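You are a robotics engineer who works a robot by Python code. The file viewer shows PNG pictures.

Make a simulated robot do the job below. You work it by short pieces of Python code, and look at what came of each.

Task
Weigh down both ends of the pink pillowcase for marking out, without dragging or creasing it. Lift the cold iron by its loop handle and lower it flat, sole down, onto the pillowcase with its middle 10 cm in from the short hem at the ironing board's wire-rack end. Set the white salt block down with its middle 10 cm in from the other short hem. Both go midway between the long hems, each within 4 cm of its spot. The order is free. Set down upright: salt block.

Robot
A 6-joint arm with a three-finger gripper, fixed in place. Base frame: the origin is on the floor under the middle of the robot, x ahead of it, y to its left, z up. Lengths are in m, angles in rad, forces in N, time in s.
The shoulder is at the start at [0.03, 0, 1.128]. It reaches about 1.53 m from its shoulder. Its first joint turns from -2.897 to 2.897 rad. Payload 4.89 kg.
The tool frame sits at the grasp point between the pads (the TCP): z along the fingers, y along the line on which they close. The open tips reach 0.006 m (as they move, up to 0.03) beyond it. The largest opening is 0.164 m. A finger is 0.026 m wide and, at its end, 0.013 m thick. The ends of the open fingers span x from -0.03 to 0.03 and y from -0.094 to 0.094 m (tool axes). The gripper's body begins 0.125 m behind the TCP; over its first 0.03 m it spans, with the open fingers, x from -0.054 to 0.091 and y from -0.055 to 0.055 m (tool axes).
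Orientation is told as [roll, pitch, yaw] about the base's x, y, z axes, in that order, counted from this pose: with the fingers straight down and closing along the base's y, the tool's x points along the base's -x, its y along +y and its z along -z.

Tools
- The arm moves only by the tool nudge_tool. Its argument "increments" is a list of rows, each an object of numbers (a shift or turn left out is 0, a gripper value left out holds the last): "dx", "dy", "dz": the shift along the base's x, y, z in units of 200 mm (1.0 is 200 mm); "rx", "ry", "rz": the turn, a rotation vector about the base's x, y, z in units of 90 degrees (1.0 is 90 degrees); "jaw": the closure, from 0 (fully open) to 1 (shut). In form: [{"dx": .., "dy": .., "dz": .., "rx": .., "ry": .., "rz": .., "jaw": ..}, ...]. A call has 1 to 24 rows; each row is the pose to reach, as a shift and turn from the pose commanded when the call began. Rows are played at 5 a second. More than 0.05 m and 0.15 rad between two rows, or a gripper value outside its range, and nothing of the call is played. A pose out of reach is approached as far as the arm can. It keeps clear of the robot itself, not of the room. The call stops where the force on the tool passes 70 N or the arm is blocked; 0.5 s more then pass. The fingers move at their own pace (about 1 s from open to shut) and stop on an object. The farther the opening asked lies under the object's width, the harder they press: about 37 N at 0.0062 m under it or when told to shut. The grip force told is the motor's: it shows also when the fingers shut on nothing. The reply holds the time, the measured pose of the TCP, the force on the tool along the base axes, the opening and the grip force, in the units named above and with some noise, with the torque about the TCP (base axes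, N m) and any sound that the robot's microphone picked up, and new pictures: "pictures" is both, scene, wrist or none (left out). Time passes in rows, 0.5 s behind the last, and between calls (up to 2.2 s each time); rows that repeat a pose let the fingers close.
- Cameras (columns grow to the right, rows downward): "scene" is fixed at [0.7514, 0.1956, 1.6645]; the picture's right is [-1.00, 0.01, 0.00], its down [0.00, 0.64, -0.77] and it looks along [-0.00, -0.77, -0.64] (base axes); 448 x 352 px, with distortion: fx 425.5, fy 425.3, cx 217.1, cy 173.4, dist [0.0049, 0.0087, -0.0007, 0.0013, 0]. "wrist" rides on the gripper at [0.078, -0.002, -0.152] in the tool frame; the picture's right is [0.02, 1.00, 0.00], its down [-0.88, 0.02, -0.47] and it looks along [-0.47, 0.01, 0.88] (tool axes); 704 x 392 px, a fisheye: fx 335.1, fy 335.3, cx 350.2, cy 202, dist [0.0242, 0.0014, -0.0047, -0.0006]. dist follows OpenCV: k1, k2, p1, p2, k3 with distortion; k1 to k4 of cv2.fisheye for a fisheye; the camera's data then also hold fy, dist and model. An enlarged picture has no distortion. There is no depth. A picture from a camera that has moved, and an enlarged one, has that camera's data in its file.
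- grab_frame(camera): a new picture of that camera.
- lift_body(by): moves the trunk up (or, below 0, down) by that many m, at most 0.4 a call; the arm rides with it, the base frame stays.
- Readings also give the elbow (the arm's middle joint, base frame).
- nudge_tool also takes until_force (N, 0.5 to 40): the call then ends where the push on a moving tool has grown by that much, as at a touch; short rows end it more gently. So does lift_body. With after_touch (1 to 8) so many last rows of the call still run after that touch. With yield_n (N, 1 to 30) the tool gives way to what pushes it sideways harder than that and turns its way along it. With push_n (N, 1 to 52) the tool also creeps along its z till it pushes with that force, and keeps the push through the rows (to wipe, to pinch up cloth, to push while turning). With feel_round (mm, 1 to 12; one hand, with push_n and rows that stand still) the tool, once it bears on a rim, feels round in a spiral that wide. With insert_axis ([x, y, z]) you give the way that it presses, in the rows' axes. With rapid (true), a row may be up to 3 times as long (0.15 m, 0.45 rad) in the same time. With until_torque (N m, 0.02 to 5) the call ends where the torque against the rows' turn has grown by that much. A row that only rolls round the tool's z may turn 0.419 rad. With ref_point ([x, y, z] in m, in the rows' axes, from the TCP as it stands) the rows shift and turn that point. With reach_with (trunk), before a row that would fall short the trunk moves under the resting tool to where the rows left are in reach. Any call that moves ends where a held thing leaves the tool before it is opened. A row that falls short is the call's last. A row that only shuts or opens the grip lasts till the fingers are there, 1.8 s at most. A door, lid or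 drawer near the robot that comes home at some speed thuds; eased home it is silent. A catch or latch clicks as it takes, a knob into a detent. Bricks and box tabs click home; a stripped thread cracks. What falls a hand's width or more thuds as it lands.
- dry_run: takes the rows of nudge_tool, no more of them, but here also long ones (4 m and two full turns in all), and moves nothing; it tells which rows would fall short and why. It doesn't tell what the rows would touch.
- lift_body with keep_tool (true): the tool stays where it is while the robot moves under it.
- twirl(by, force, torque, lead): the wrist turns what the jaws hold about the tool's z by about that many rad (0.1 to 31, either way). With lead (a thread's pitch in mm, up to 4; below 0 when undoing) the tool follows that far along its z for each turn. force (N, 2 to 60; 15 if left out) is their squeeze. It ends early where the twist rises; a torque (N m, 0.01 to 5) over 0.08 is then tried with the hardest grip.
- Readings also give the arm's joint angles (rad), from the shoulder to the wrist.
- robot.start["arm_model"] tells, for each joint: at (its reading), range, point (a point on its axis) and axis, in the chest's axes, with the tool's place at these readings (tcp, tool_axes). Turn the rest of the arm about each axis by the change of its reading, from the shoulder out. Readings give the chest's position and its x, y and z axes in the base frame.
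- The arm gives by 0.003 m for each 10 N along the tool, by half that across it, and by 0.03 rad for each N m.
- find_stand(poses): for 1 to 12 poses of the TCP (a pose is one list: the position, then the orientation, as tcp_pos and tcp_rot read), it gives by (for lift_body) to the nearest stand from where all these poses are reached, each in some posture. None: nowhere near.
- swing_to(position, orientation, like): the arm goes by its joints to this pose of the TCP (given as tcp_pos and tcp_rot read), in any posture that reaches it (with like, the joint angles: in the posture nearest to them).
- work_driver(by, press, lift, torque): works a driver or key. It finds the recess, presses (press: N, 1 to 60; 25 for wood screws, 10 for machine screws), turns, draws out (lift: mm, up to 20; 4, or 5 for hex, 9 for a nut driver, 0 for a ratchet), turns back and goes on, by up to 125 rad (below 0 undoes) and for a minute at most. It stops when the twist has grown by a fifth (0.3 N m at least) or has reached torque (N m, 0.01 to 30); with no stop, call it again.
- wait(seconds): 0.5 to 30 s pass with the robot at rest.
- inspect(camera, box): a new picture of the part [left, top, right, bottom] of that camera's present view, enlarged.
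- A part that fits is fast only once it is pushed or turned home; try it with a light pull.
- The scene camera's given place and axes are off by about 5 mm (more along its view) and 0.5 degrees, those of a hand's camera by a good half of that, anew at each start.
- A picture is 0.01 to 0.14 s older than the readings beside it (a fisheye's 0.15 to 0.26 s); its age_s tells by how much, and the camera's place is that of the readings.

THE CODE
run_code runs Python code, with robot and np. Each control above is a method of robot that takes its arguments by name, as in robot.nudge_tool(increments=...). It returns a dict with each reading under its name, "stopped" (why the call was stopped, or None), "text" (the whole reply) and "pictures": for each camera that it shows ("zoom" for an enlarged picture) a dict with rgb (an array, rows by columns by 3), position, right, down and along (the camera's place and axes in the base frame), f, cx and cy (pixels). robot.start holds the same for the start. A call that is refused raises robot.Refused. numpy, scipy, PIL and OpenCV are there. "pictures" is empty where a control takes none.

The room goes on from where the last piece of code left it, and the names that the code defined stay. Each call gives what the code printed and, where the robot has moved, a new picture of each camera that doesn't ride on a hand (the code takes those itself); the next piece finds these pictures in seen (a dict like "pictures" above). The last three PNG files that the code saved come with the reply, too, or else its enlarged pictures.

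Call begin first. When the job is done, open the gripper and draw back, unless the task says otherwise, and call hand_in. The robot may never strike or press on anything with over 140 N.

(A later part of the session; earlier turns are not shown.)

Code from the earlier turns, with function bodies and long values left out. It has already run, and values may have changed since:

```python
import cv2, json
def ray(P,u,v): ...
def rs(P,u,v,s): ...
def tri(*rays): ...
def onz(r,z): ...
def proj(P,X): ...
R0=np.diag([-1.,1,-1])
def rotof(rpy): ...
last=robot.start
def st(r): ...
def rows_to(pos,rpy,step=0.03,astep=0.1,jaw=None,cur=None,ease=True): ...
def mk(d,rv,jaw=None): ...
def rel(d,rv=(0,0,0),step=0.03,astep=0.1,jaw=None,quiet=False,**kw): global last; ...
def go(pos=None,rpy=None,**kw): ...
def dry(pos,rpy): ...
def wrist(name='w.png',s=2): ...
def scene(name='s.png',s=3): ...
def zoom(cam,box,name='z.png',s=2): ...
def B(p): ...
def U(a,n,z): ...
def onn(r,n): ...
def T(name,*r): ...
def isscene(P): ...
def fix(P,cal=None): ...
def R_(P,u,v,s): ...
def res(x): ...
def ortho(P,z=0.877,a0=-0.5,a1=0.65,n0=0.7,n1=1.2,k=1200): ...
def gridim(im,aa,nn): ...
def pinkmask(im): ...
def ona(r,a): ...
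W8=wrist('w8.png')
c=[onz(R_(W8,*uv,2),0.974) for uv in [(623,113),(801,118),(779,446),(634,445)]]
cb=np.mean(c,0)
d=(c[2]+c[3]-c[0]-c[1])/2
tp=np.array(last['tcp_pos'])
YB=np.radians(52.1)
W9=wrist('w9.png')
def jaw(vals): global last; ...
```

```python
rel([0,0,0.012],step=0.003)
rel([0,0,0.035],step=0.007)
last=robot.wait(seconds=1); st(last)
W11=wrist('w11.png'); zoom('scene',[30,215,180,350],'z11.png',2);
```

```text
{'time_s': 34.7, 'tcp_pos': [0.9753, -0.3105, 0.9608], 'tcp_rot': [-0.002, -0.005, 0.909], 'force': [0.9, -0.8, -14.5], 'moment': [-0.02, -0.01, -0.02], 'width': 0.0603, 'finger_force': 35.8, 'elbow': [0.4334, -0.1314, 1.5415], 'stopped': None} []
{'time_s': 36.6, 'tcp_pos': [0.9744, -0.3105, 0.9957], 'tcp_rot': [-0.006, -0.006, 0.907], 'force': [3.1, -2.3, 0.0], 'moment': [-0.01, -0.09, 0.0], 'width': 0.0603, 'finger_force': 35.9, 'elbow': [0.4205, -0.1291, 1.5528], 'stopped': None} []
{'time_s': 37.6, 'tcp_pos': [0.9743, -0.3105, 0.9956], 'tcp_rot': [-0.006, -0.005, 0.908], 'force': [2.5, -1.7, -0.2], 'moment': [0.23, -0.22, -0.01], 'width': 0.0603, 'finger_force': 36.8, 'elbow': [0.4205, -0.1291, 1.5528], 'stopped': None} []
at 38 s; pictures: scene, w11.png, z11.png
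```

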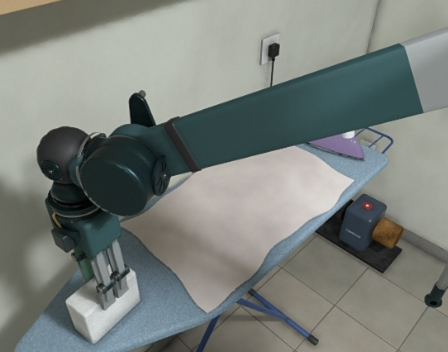

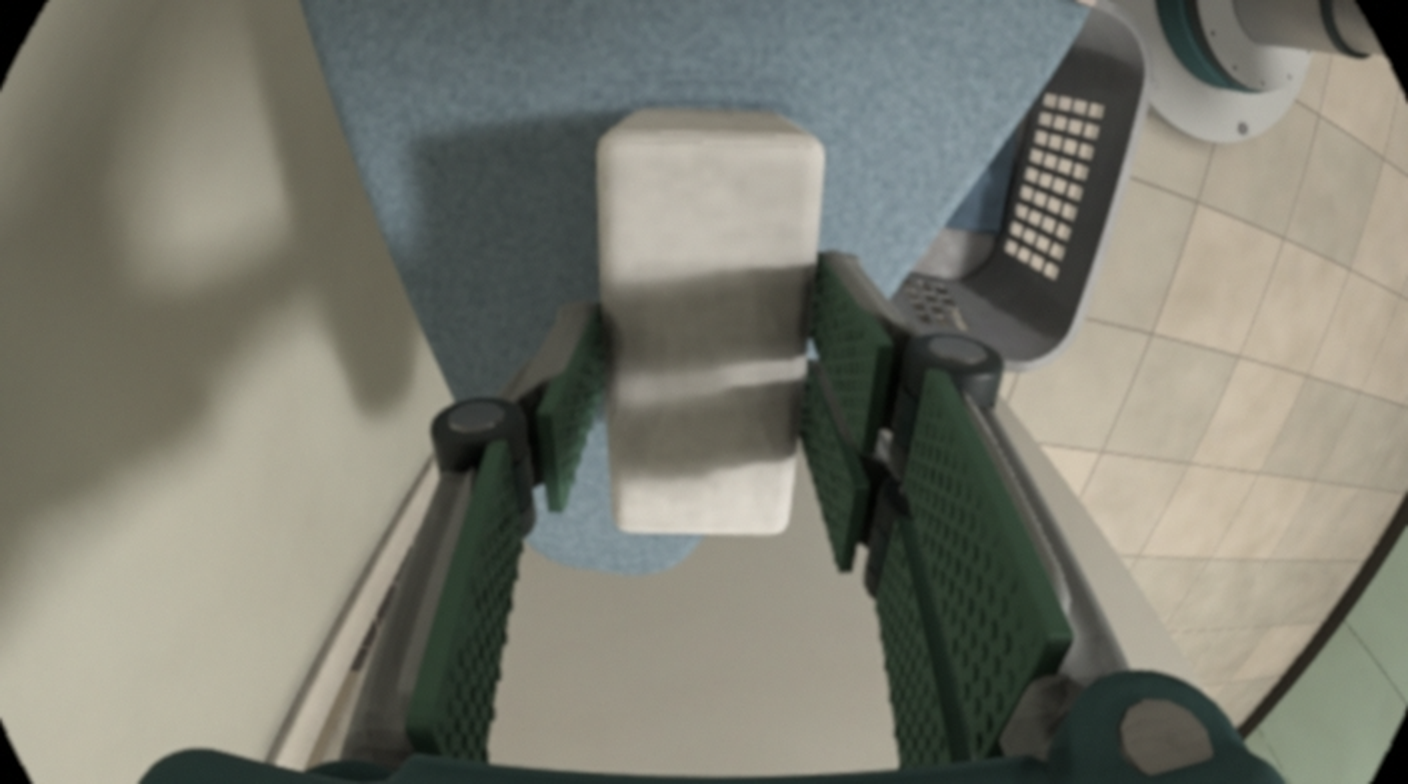

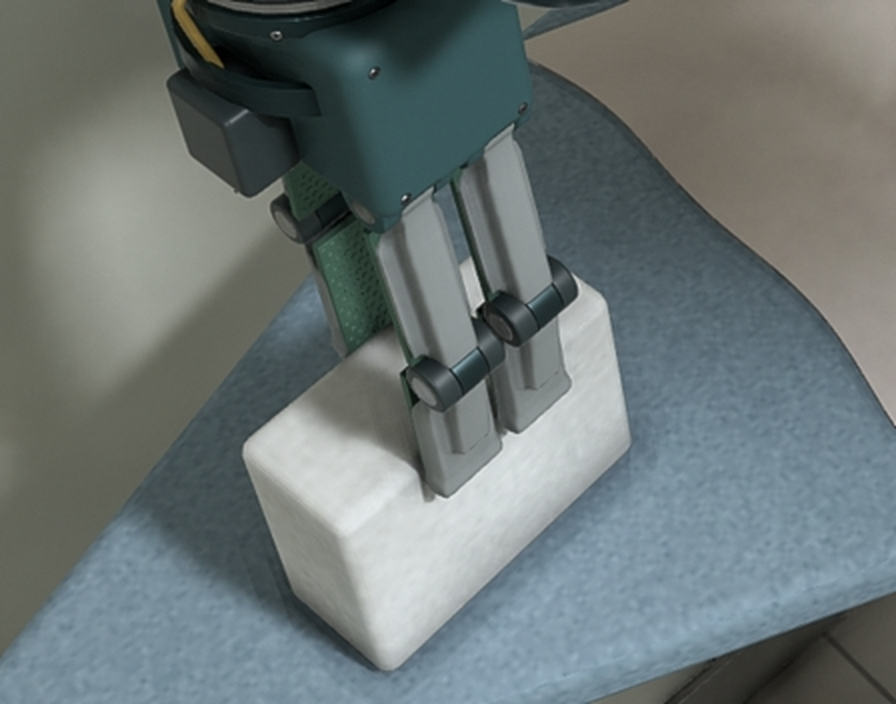

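```python
print(last['text'])
jaw([0.6,0.5,0.4,0.35,0.35,0.35])
print(last['text'])
W12=wrist('w12.png')
Z12=zoom('wrist',[250,30,460,290],'z12.png',2)
```

```text
time_s: 37.6
tcp_pos: [0.9743, -0.3105, 0.9956]
tcp_rot: [-0.006, -0.005, 0.908]
force: [2.5, -1.7, -0.2]
mean force: [2.84, -2.41, 0.25]
moment: [0.23, -0.22, -0.01]
width: 0.0603
finger_force: 36.8
joint angles: [0.319, 0.768, 0.0, 2.07, 0.003, 1.566, -1.227]
elbow: [0.4205, -0.1291, 1.5528]
trunk travel left (down, up): [-0.175, 0.215]
chest position: [-0.0005, 0.0001, 1.128]
chest axes: [[1.0, 0.0, -0.0002], [0.0, 1.0, 0.0001], [0.0002, -0.0001, 1.0]]
{'time_s': 40.2, 'tcp_pos': [0.9741, -0.31, 0.9957], 'tcp_rot': [-0.004, -0.005, 0.908], 'force': [0.4, -0.1, -0.4], 'moment': [0.03, 0.0, -0.02], 'width': 0.1064, 'finger_force': 0.0, 'elbow': [0.4205, -0.1291, 1.5528], 'stopped': None} []
time_s: 40.2
tcp_pos: [0.9741, -0.31, 0.9957]
tcp_rot: [-0.004, -0.005, 0.908]
force: [0.4, -0.1, -0.4]
mean force: [0.51, -0.36, -0.18]
moment: [0.03, 0.0, -0.02]
width: 0.1064
finger_force: 0.0
joint angles: [0.319, 0.768, 0.0, 2.07, 0.003, 1.567, -1.227]
elbow: [0.4205, -0.1291, 1.5528]
joints allow a turn about the tool's z of: [4.189, -1.745]
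trunk travel left (down, up): [-0.175, 0.215]
chest position: [-0.0007, 0.0002, 1.128]
chest axes: [[1.0, 0.0, 0.0], [0.0, 1.0, 0.0], [0.0, 0.0, 1.0]]
at 40 s; pictures: scene, w12.png, z12.png
```

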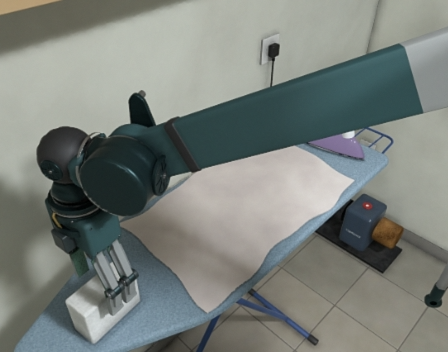

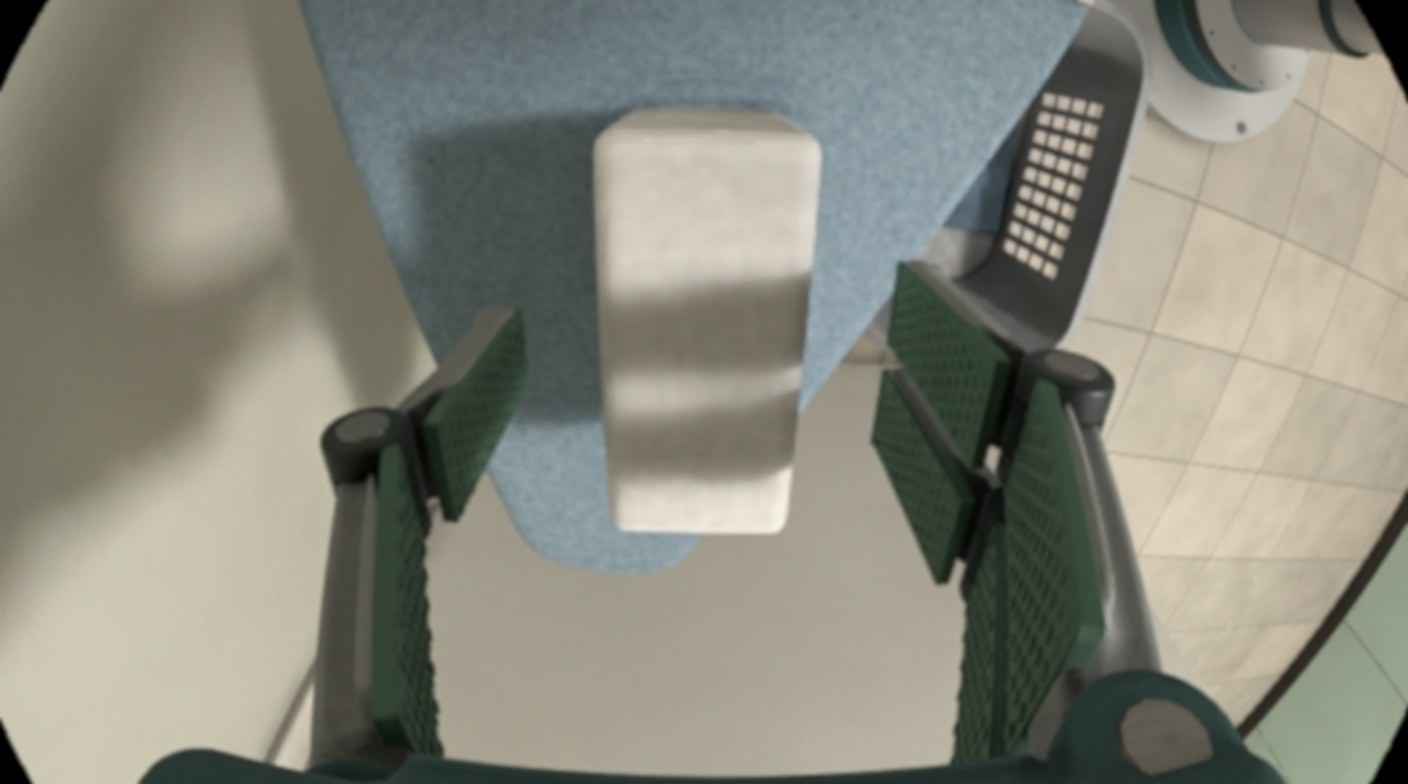

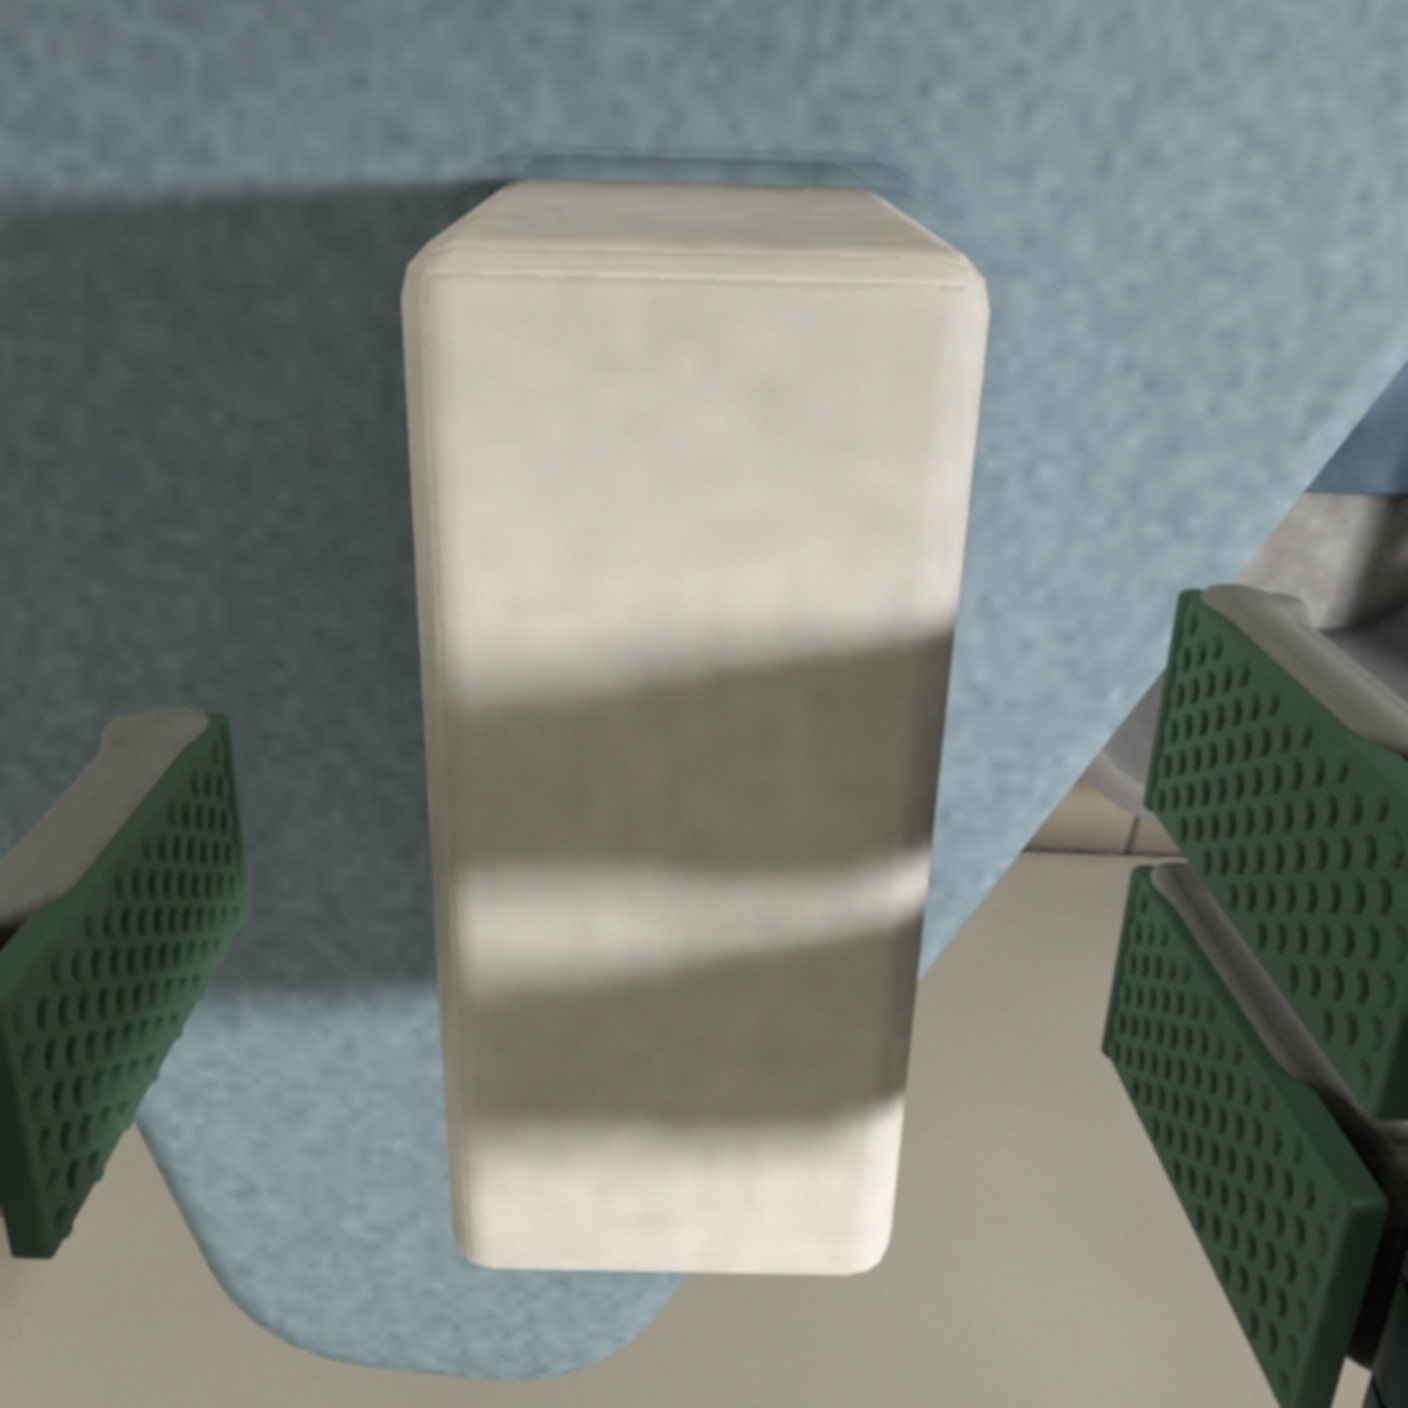

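```python
for zt in (0.970,0.974,0.978):
    print('z',zt)
    for nm,P,pts in [('W8',W8,[(623,125),(633,435),(801,128),(780,436),(700,445)]),('W9',W9,[(553,180),(587,615),(853,182),(798,618),(690,632)]),('Z12',Z12,[(402,300),(452,1225),(989,320),(891,1240),(670,1272)])]:
        q=[onz(R_(P,*uv,2),zt) for uv in pts]
        u=np.array([np.cos(YB),np.sin(YB),0]);v=np.array([-u[1],u[0],0]);c0=U(0.455,0.9185,0)
        print(nm,[round(float((p-c0)@v),4) for p in q[:4]],round(float((q[4]-c0)@u),4),'w',round(float((q[2]+q[3]-q[0]-q[1])@v/2),4))
for nm,P,uv in [('W9',W9,(703,113)),('Z12',Z12,(690,186))]:
    print(nm,(onz(R_(P,*uv,2),0.88)-c0)@u)
print((np.array(last['tcp_pos'])-c0)@u,(np.array(last['tcp_pos'])-c0)@v)
```

```text
z 0.97
W8 [-0.03, -0.0296, 0.0298, 0.0297] 0.0644 w 0.0596
W9 [-0.0299, -0.0299, 0.0302, 0.0304] 0.0663 w 0.0602
Z12 [-0.0283, -0.0284, 0.0322, 0.0322] 0.0669 w 0.0606
z 0.974
W8 [-0.0296, -0.0291, 0.0292, 0.0291] 0.0619 w 0.0586
W9 [-0.0291, -0.029, 0.0293, 0.0295] 0.0619 w 0.0585
Z12 [-0.0277, -0.0277, 0.0314, 0.0314] 0.0636 w 0.0591
z 0.978
W8 [-0.0292, -0.0287, 0.0286, 0.0285] 0.0594 w 0.0575
W9 [-0.0282, -0.0281, 0.0283, 0.0286] 0.0575 w 0.0566
Z12 [-0.0271, -0.0271, 0.0307, 0.0307] 0.0602 w 0.0578
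W9 -0.06678670975462336
Z12 -0.06523501032801672
-0.0010610679406514603 0.002574335076189971
at 40 s; pictures: none, as the robot has not moved
```

```python
cB=c0+u*(-0.001)+v*0.001
go(cB+[0,0,0.985],[0,0,YB],step=0.01)
go(cB+[0,0,0.932],[0,0,YB],step=0.012,until_force=6)
jaw([1]); jaw([1,1,1])
Wa=wrist('wa.png')
def edge(P):
    g=P['rgb'].astype(float); col=g[:,340:360].mean(1); m=col.mean(1)
    return m
rel([0,0,0.010],step=0.002)
for i in range(4):
    last=robot.wait(seconds=0.5); print(last['tcp_pos'],last['mean force'] if 'mean force' in last else last['force'],last['moment'],last['width'],last['finger_force'])
Wb=wrist('wb.png')
```

```text
{'time_s': 41.1, 'tcp_pos': [0.9758, -0.3109, 0.985], 'tcp_rot': [0.004, 0.001, 0.906], 'force': [-0.5, -0.5, -0.3], 'moment': [0.03, 0.03, 0.01], 'width': 0.1064, 'finger_force': 0.1, 'elbow': [0.4279, -0.1332, 1.5464], 'stopped': None} []
{'time_s': 43.6, 'tcp_pos': [0.9765, -0.3111, 0.9321], 'tcp_rot': [0.004, -0.001, 0.906], 'force': [0.5, 0.0, 0.0], 'moment': [0.0, 0.04, 0.01], 'width': 0.1064, 'finger_force': 0.0, 'elbow': [0.4467, -0.1346, 1.5289], 'stopped': None} []
{'time_s': 45.1, 'tcp_pos': [0.9762, -0.3106, 0.9321], 'tcp_rot': [-0.001, -0.004, 0.905], 'force': [0.5, -0.9, -0.2], 'moment': [-0.34, 0.33, -0.33], 'width': 0.0602, 'finger_force': 36.9, 'elbow': [0.4463, -0.1377, 1.5303], 'stopped': None} []
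{'time_s': 45.8, 'tcp_pos': [0.9761, -0.3113, 0.9321], 'tcp_rot': [-0.001, -0.002, 0.905], 'force': [-0.2, -0.8, 0.3], 'moment': [-0.2, 0.31, -0.13], 'width': 0.0602, 'finger_force': 36.5, 'elbow': [0.4463, -0.1377, 1.5303], 'stopped': None} []
{'time_s': 47.3, 'tcp_pos': [0.9765, -0.3114, 0.9364], 'tcp_rot': [-0.003, 0.003, 0.91], 'force': [0.7, -0.1, -15.4], 'moment': [-0.03, 0.0, -0.01], 'width': 0.0602, 'finger_force': 36.4, 'elbow': [0.4429, -0.1339, 1.5288], 'stopped': None} []
[0.9766, -0.3113, 0.9364] [0.67, -0.28, -14.15] [0.04, 0.02, -0.01] 0.0602 36.3
[0.9766, -0.3113, 0.9363] [0.16, -0.02, -14.98] [-0.01, 0.01, -0.02] 0.0602 36.4
[0.9766, -0.3113, 0.9363] [-0.35, -0.08, -14.59] [0.01, 0.0, -0.05] 0.0602 36.6
[0.9766, -0.3113, 0.9363] [-0.22, -0.21, -14.71] [0.01, -0.01, -0.01] 0.0602 36.2
at 49 s; pictures: scene, wa.png, wb.png
```

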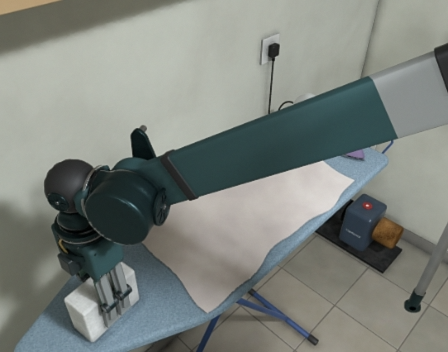

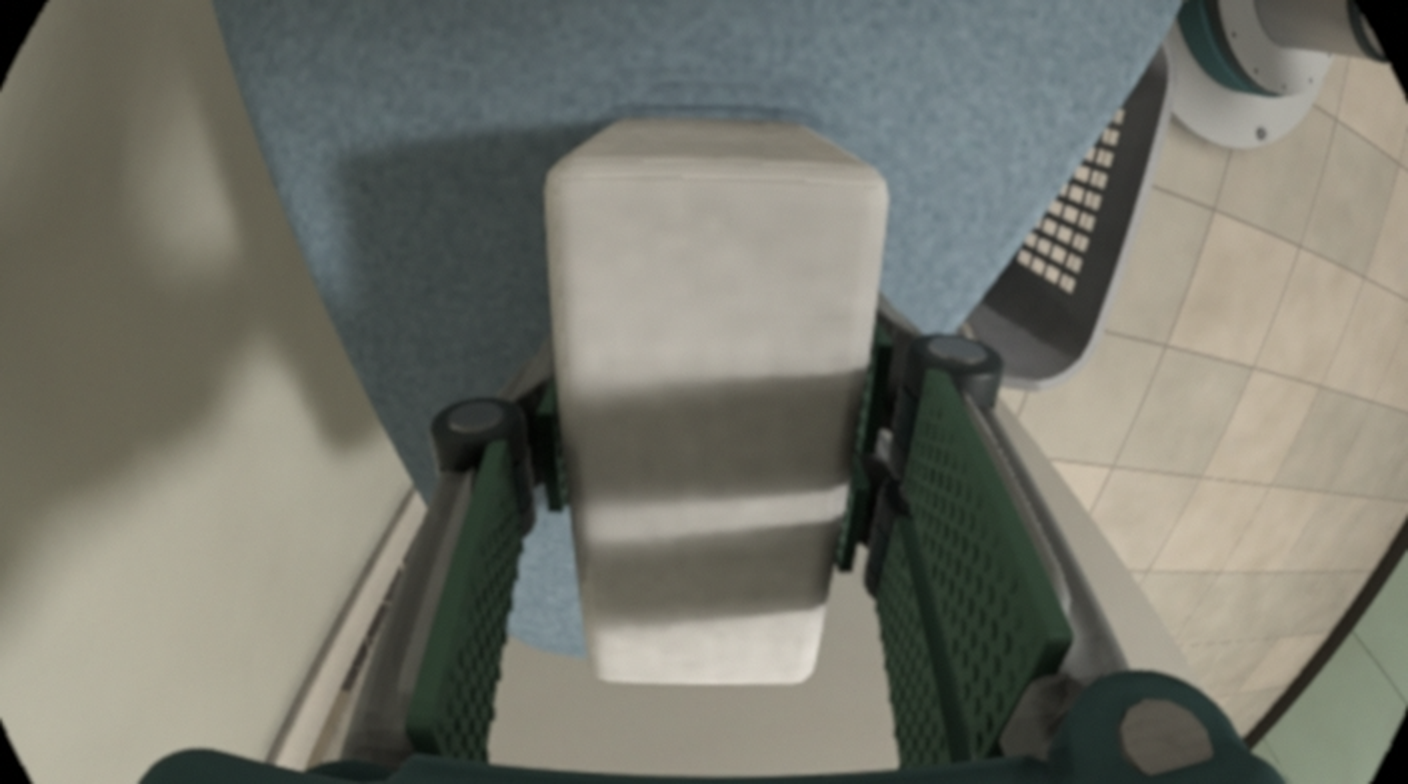

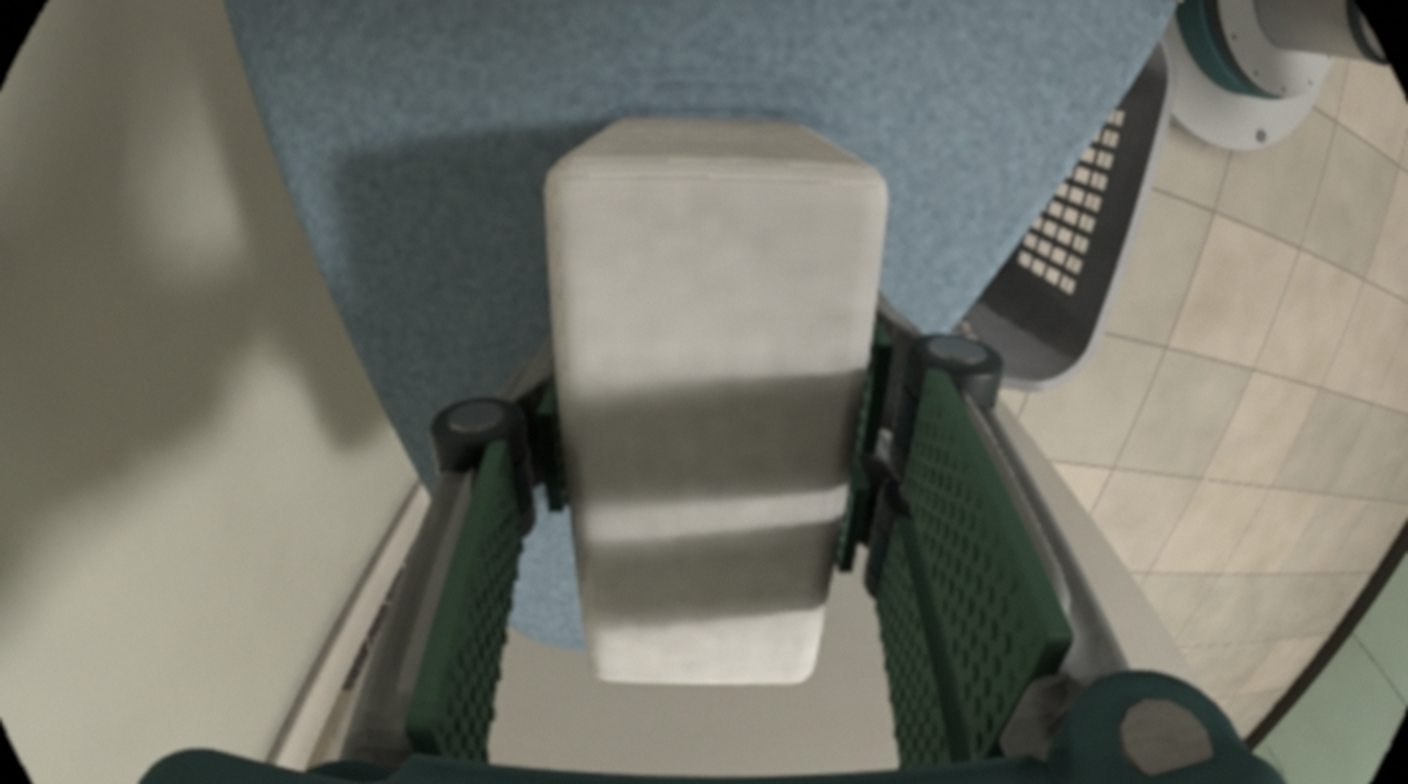

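```python
def shift(Pa,Pb,box):
    l,t,r,b=box
    a=cv2.cvtColor(Pa['rgb'],cv2.COLOR_RGB2GRAY).astype(np.float32)[t:b,l:r]
    c=cv2.cvtColor(Pb['rgb'],cv2.COLOR_RGB2GRAY).astype(np.float32)[t:b,l:r]
    pa=np.abs(np.diff(cv2.GaussianBlur(a,(0,0),1).mean(1))); pc=np.abs(np.diff(cv2.GaussianBlur(c,(0,0),1).mean(1)))
    def pk(p):
        i=int(np.argmax(p[1:-1]))+1; return i+0.5*(p[i-1]-p[i+1])/(p[i-1]-2*p[i]+p[i+1])
    return round(float(pk(pc)-pk(pa)),2)
BX=(330,300,385,360)
for k in range(2):
    rel([0,0,0.010],step=0.002)
    Wc=wrist('wc.png'); print('far edge shift px',shift(Wa,Wc,BX))
last=robot.wait(seconds=2); print(last['text'])
Wc=wrist('wc.png'); print('far edge shift px',shift(Wa,Wc,BX))
zoom('scene',[30,215,180,350],'z11.png',2);
```

```text
{'time_s': 50.8, 'tcp_pos': [0.976, -0.3118, 0.9525], 'tcp_rot': [-0.003, 0.003, 0.91], 'force': [-0.1, -0.7, -14.4], 'moment': [0.0, -0.02, -0.05], 'width': 0.0602, 'finger_force': 36.7, 'elbow': [0.4389, -0.1366, 1.5372], 'stopped': None} []
far edge shift px -0.0
{'time_s': 52.3, 'tcp_pos': [0.9771, -0.3117, 0.9625], 'tcp_rot': [-0.003, 0.003, 0.91], 'force': [-0.5, 0.5, -14.8], 'moment': [0.0, 0.01, 0.01], 'width': 0.0602, 'finger_force': 36.3, 'elbow': [0.4325, -0.1335, 1.5387], 'stopped': None} []
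far edge shift px -0.0
time_s: 54.3
tcp_pos: [0.9771, -0.3116, 0.9624]
tcp_rot: [-0.003, 0.003, 0.91]
force: [-0.4, -0.5, -15.1]
mean force: [-0.07, 0.11, -14.62]
moment: [-0.02, -0.03, 0.02]
width: 0.0602
finger_force: 36.4
joint angles: [0.318, 0.803, 0.0, 2.108, -0.002, 1.569, -1.227]
elbow: [0.4325, -0.1335, 1.5387]
trunk travel left (down, up): [-0.175, 0.215]
chest position: [0.0003, -0.0011, 1.1272]
chest axes: [[1.0, 0.0, -0.0006], [0.0, 1.0, 0.0002], [0.0006, -0.0002, 1.0]]
far edge shift px 0.0
at 54 s; pictures: scene, wc.png, z11.png
```

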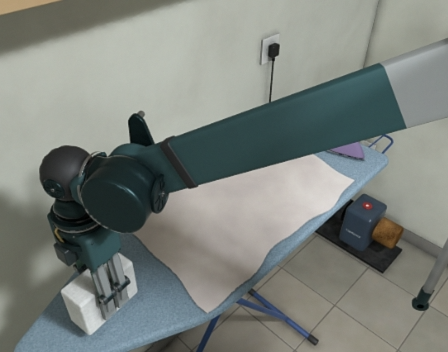

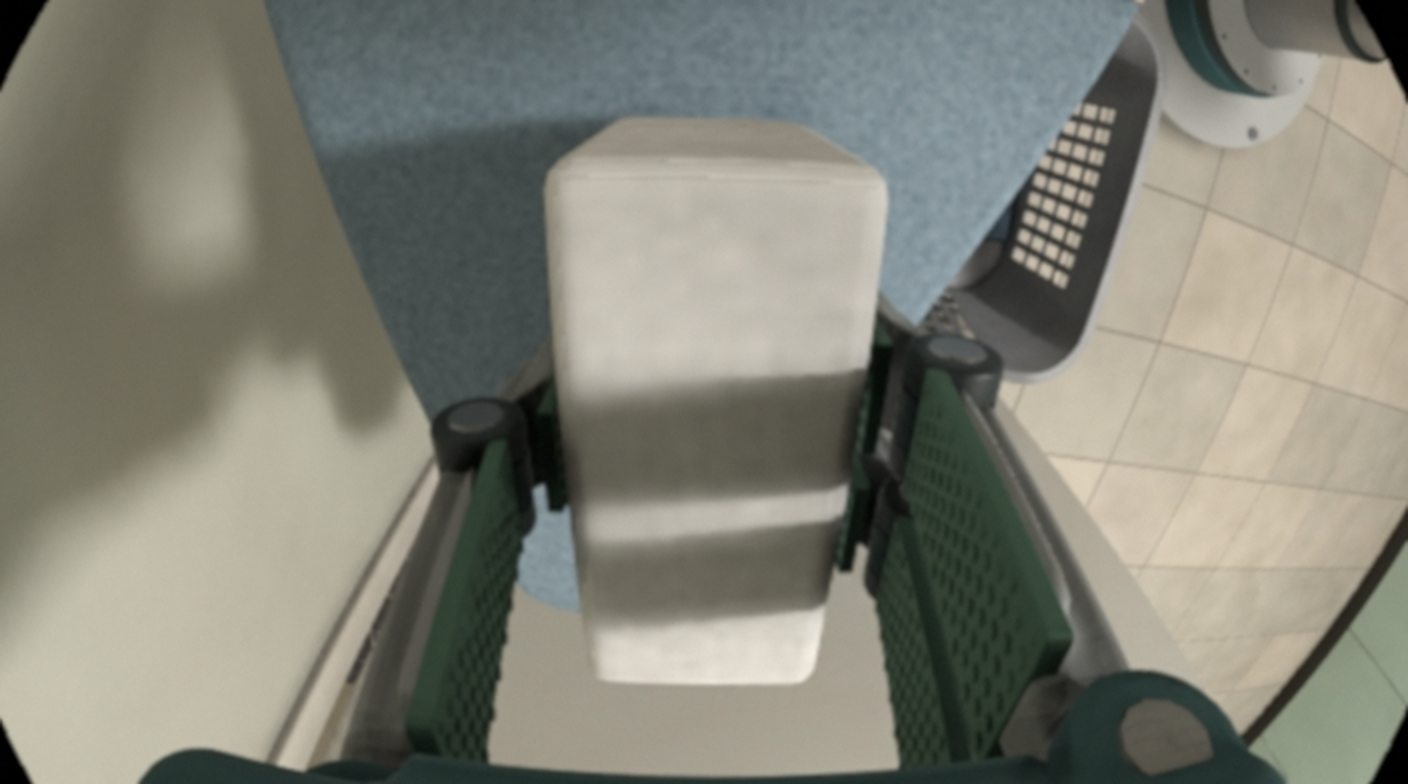

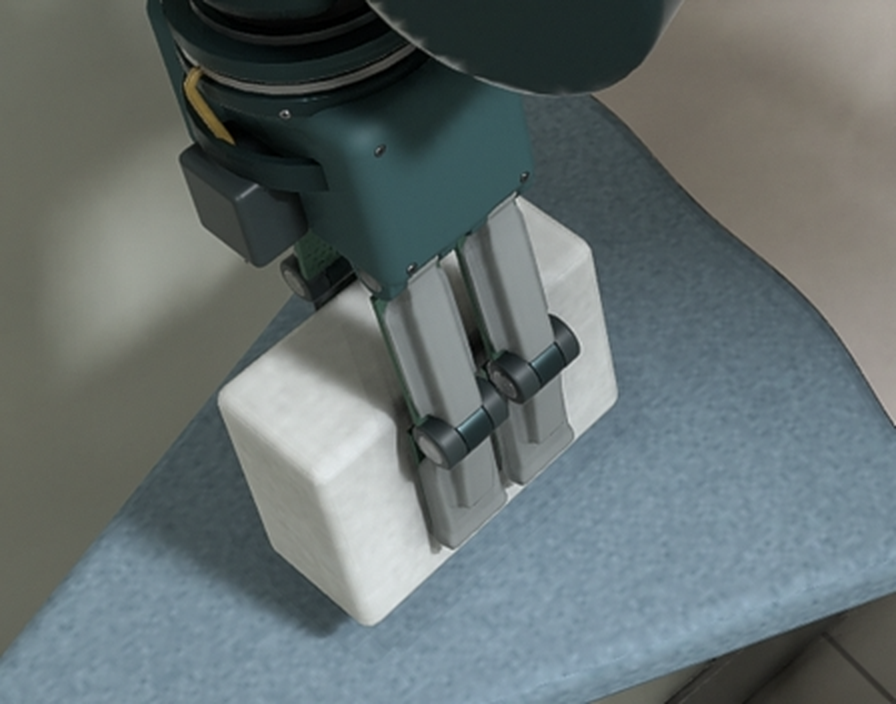

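```python
tgt=U(0.194,0.941,0.965); p0=np.array(last['tcp_pos'])
YT=np.radians(46)
for k in (1,2,3):
    go(p0+(tgt-p0)*k/3,[0,0,YB+(YT-YB)*k/3],step=0.005)
    Wc=wrist('wc.png'); s=shift(Wa,Wc,BX); print('shift',s,B(np.array(last['tcp_pos'])))
    if abs(s)>1.5 or last['force'][2]>-11 or last['stopped']: break
scene('s.png');
```

```text
{'time_s': 58.4, 'tcp_pos': [0.9219, -0.3779, 0.9623], 'tcp_rot': [-0.001, -0.002, 0.874], 'force': [-0.3, 0.3, -13.7], 'moment': [-0.06, 0.0, 0.0], 'width': 0.0602, 'finger_force': 36.6, 'elbow': [0.4051, -0.1598, 1.5555], 'stopped': None} []
shift -0.03 [0.3686 0.9257 0.9623]
{'time_s': 62.5, 'tcp_pos': [0.8681, -0.4474, 0.9628], 'tcp_rot': [0.0, 0.007, 0.842], 'force': [0.3, 0.9, -13.9], 'moment': [0.0, 0.05, -0.02], 'width': 0.0602, 'finger_force': 36.4, 'elbow': [0.3802, -0.186, 1.5714], 'stopped': None} []
shift -0.01 [0.2812 0.9352 0.9628]
{'time_s': 66.6, 'tcp_pos': [0.8107, -0.5152, 0.9667], 'tcp_rot': [0.002, -0.008, 0.8], 'force': [0.1, 0.2, -14.2], 'moment': [0.0, 0.02, -0.02], 'width': 0.0602, 'finger_force': 36.4, 'elbow': [0.3538, -0.2132, 1.5789], 'stopped': None} []
shift 0.09 [0.1926 0.9411 0.9667]
at 67 s; pictures: scene, wc.png, s.png
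```

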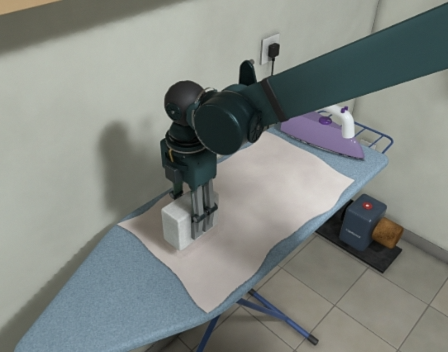

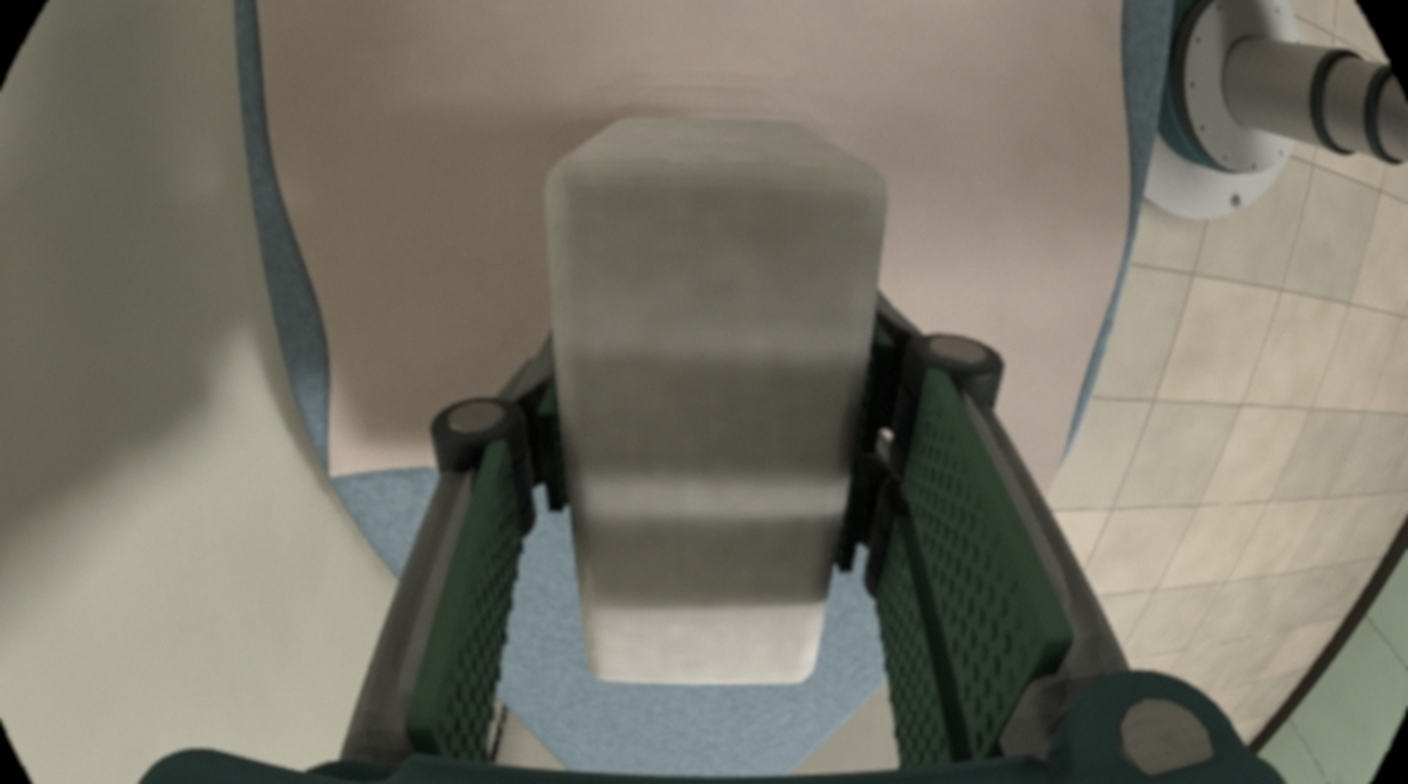

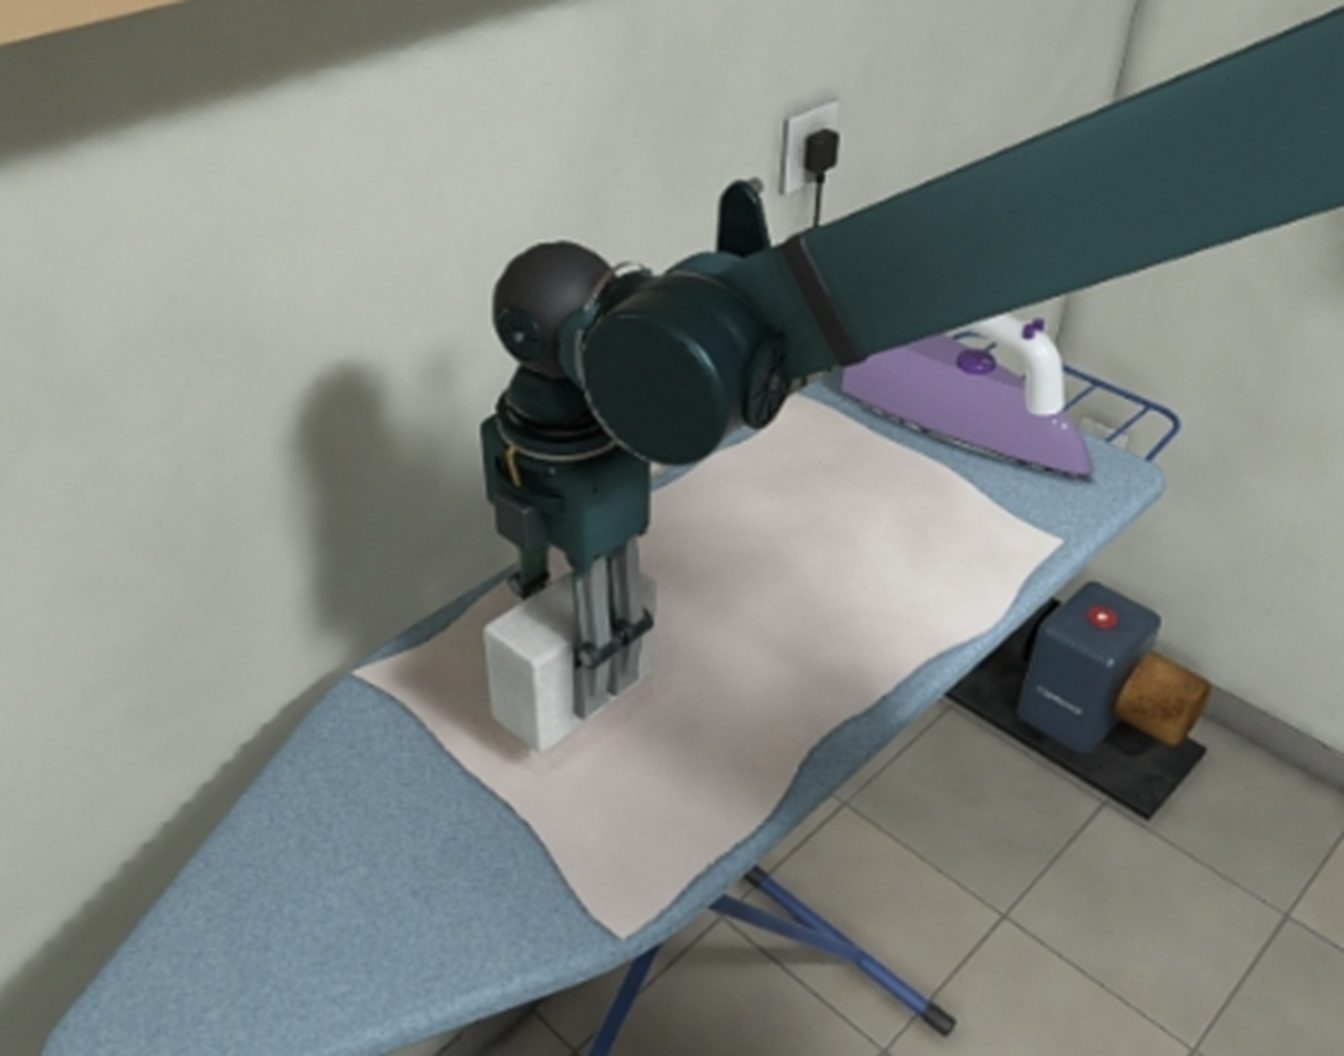

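```python
go(U(0.193,0.941,0.946),[-0.001,-0.001,YT],step=0.003)
rel([0,0,-0.022],step=0.0015,until_force=10)
last=robot.wait(seconds=1); print(last['text'])
Wc=wrist('wc.png'); print(shift(Wa,Wc,BX))
```

```text
{'time_s': 68.5, 'tcp_pos': [0.8124, -0.5144, 0.9462], 'tcp_rot': [-0.004, 0.001, 0.799], 'force': [1.1, -0.7, -14.6], 'moment': [-0.02, -0.03, 0.0], 'width': 0.0602, 'finger_force': 36.7, 'elbow': [0.3588, -0.2138, 1.5695], 'stopped': None} []
{'time_s': 71.6, 'tcp_pos': [0.8115, -0.5133, 0.9341], 'tcp_rot': [-0.003, -0.003, 0.802], 'force': [-0.9, -0.5, -11.3], 'moment': [0.03, 0.0, 0.01], 'width': 0.0602, 'finger_force': 36.7, 'elbow': [0.3639, -0.2196, 1.5645], 'stopped': "stopped in row 13: the force on the tool changed by as much as was asked; the commanded pose now lies on the row's line, as far along as the tool got"} []
time_s: 72.6
tcp_pos: [0.8115, -0.5133, 0.9341]
tcp_rot: [-0.003, -0.003, 0.802]
force: [-1.2, -0.7, -11.4]
mean force: [-0.82, -0.96, -11.58]
moment: [0.13, -0.07, 0.04]
width: 0.0602
finger_force: 36.5
joint angles: [0.583, 0.742, 0.0, 2.229, 0.003, 1.567, -1.384]
elbow: [0.3608, -0.2192, 1.5645]
trunk travel left (down, up): [-0.175, 0.215]
chest position: [-0.0, -0.0012, 1.1272]
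chest axes: [[1.0, 0.0, -0.0003], [0.0, 1.0, 0.0003], [0.0003, -0.0003, 1.0]]
0.04
at 73 s; pictures: scene, wc.png
```

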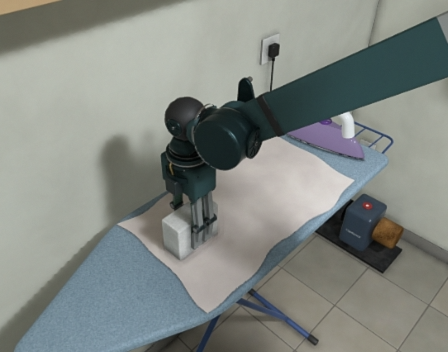

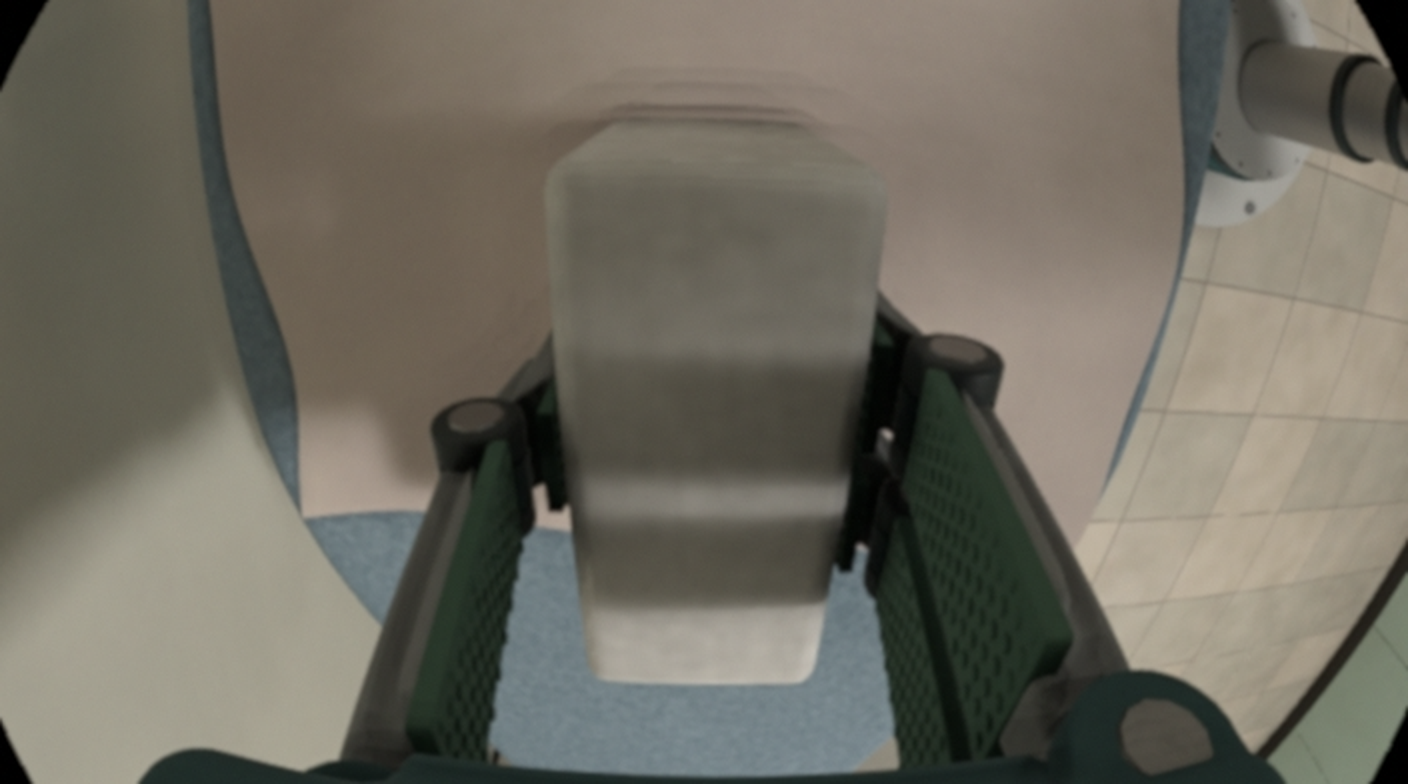

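```python
for i in range(6):
    rel([0,0,-0.001],quiet=True)
    last=robot.wait(seconds=0.5); print(last['tcp_pos'],last['mean force'],last['moment'])
    if last['mean force'][2]>-2.5: break
if last['mean force'][2]>-4:
    jaw([0.66,0.63,0.61,0.58,0.54,0.5,0.45,0.4,0.4,0.4])
Wc=wrist('wc.png')
```

```text
[0.8115, -0.5134, 0.9339] [-1.58, -0.42, -9.17] [0.09, -0.06, 0.04]
[0.8111, -0.5147, 0.9329] [-0.93, 0.11, -5.72] [0.07, -0.07, -0.02]
[0.81, -0.5129, 0.9337] [-0.62, -1.84, -2.69] [0.04, 0.07, 0.05]
[0.81, -0.5129, 0.9337] [-0.86, -1.94, -2.38] [0.08, 0.0, 0.01]
{'time_s': 81.0, 'tcp_pos': [0.8096, -0.5138, 0.9341], 'tcp_rot': [-0.003, -0.003, 0.801], 'force': [-0.8, -0.3, 1.3], 'moment': [0.0, 0.0, -0.02], 'width': 0.098, 'finger_force': 0.0, 'elbow': [0.3662, -0.2226, 1.5653], 'stopped': None} []
at 81 s; pictures: scene, wc.png
```

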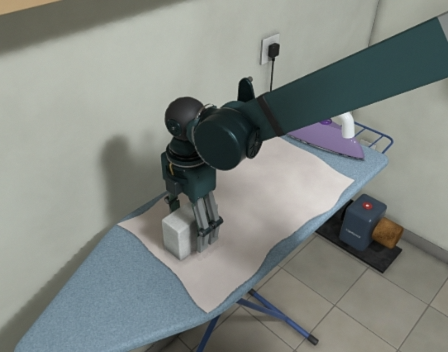

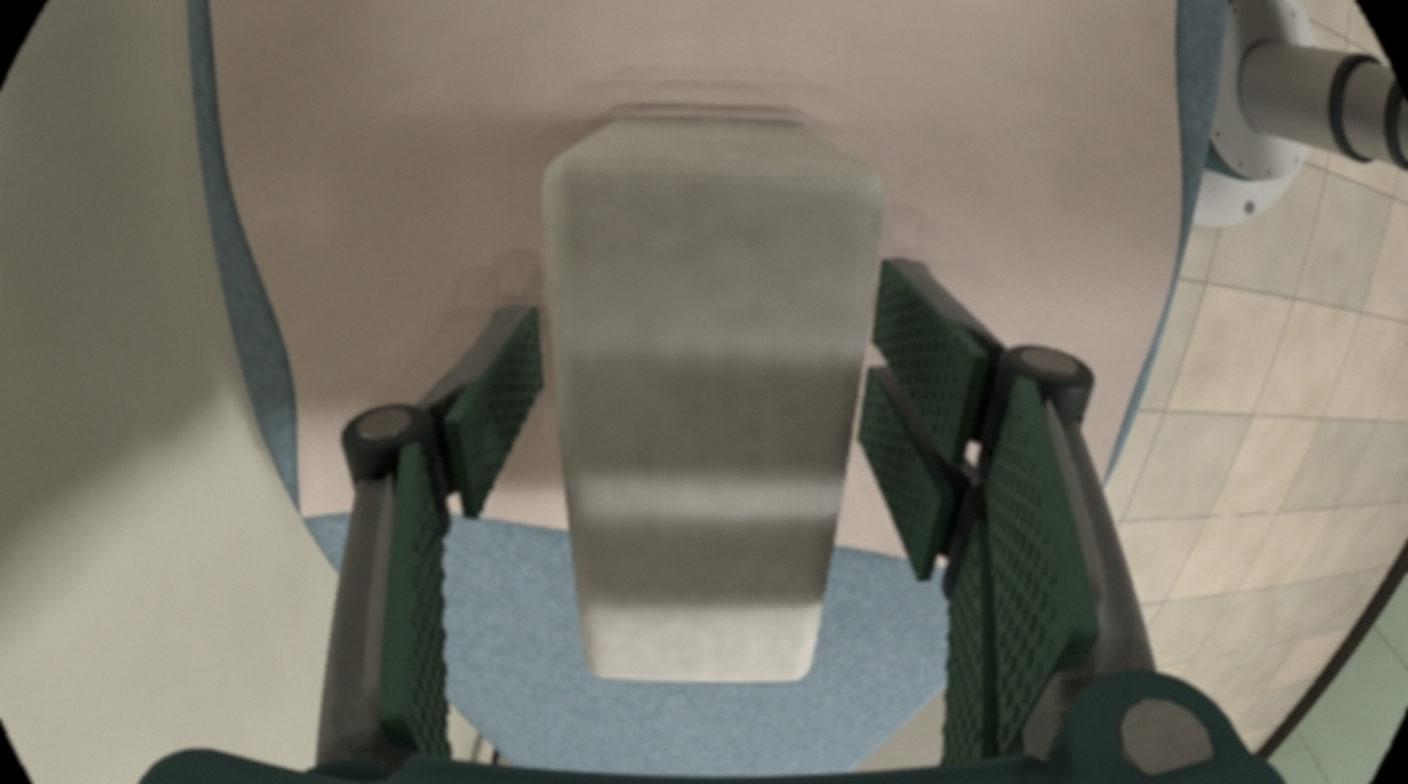

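```python
rel([0,0,0.105],step=0.015)
Wd=wrist('wd.png')
go(U(0.1,0.80,1.09),None,step=0.025)
YI=np.radians(-44.8)
go(U(-0.1,0.80,1.10),[0,0,YI])
We=wrist('we.png')
go(U(-0.395,0.82,1.10),[0,0,YI])
Se=scene('se.png')
```

```text
{'time_s': 82.9, 'tcp_pos': [0.8096, -0.5141, 1.0336], 'tcp_rot': [-0.003, -0.003, 0.801], 'force': [-0.4, -0.3, -0.1], 'moment': [0.0, 0.05, 0.01], 'width': 0.098, 'finger_force': 0.0, 'elbow': [0.3291, -0.198, 1.6007], 'stopped': None} []
{'time_s': 85.0, 'tcp_pos': [0.6487, -0.4838, 1.0908], 'tcp_rot': [-0.007, -0.006, 0.801], 'force': [-0.8, 0.3, 1.3], 'moment': [0.0, -0.05, 0.01], 'width': 0.098, 'finger_force': 0.1, 'elbow': [0.2024, -0.1356, 1.6772], 'stopped': None} []
{'time_s': 88.7, 'tcp_pos': [0.5028, -0.6277, 1.0993], 'tcp_rot': [0.007, 0.004, -0.778], 'force': [0.4, -0.3, -1.0], 'moment': [0.0, 0.03, 0.0], 'width': 0.098, 'finger_force': 0.1, 'elbow': [0.16, -0.1744, 1.6775], 'stopped': None} []
{'time_s': 91.4, 'tcp_pos': [0.3154, -0.8537, 1.0992], 'tcp_rot': [-0.004, 0.003, -0.783], 'force': [-0.1, 0.2, 0.2], 'moment': [0.0, -0.05, 0.02], 'width': 0.098, 'finger_force': 0.0, 'elbow': [0.129, -0.2913, 1.6318], 'stopped': None} []
at 91 s; pictures: scene, wd.png, we.png, se.png
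```

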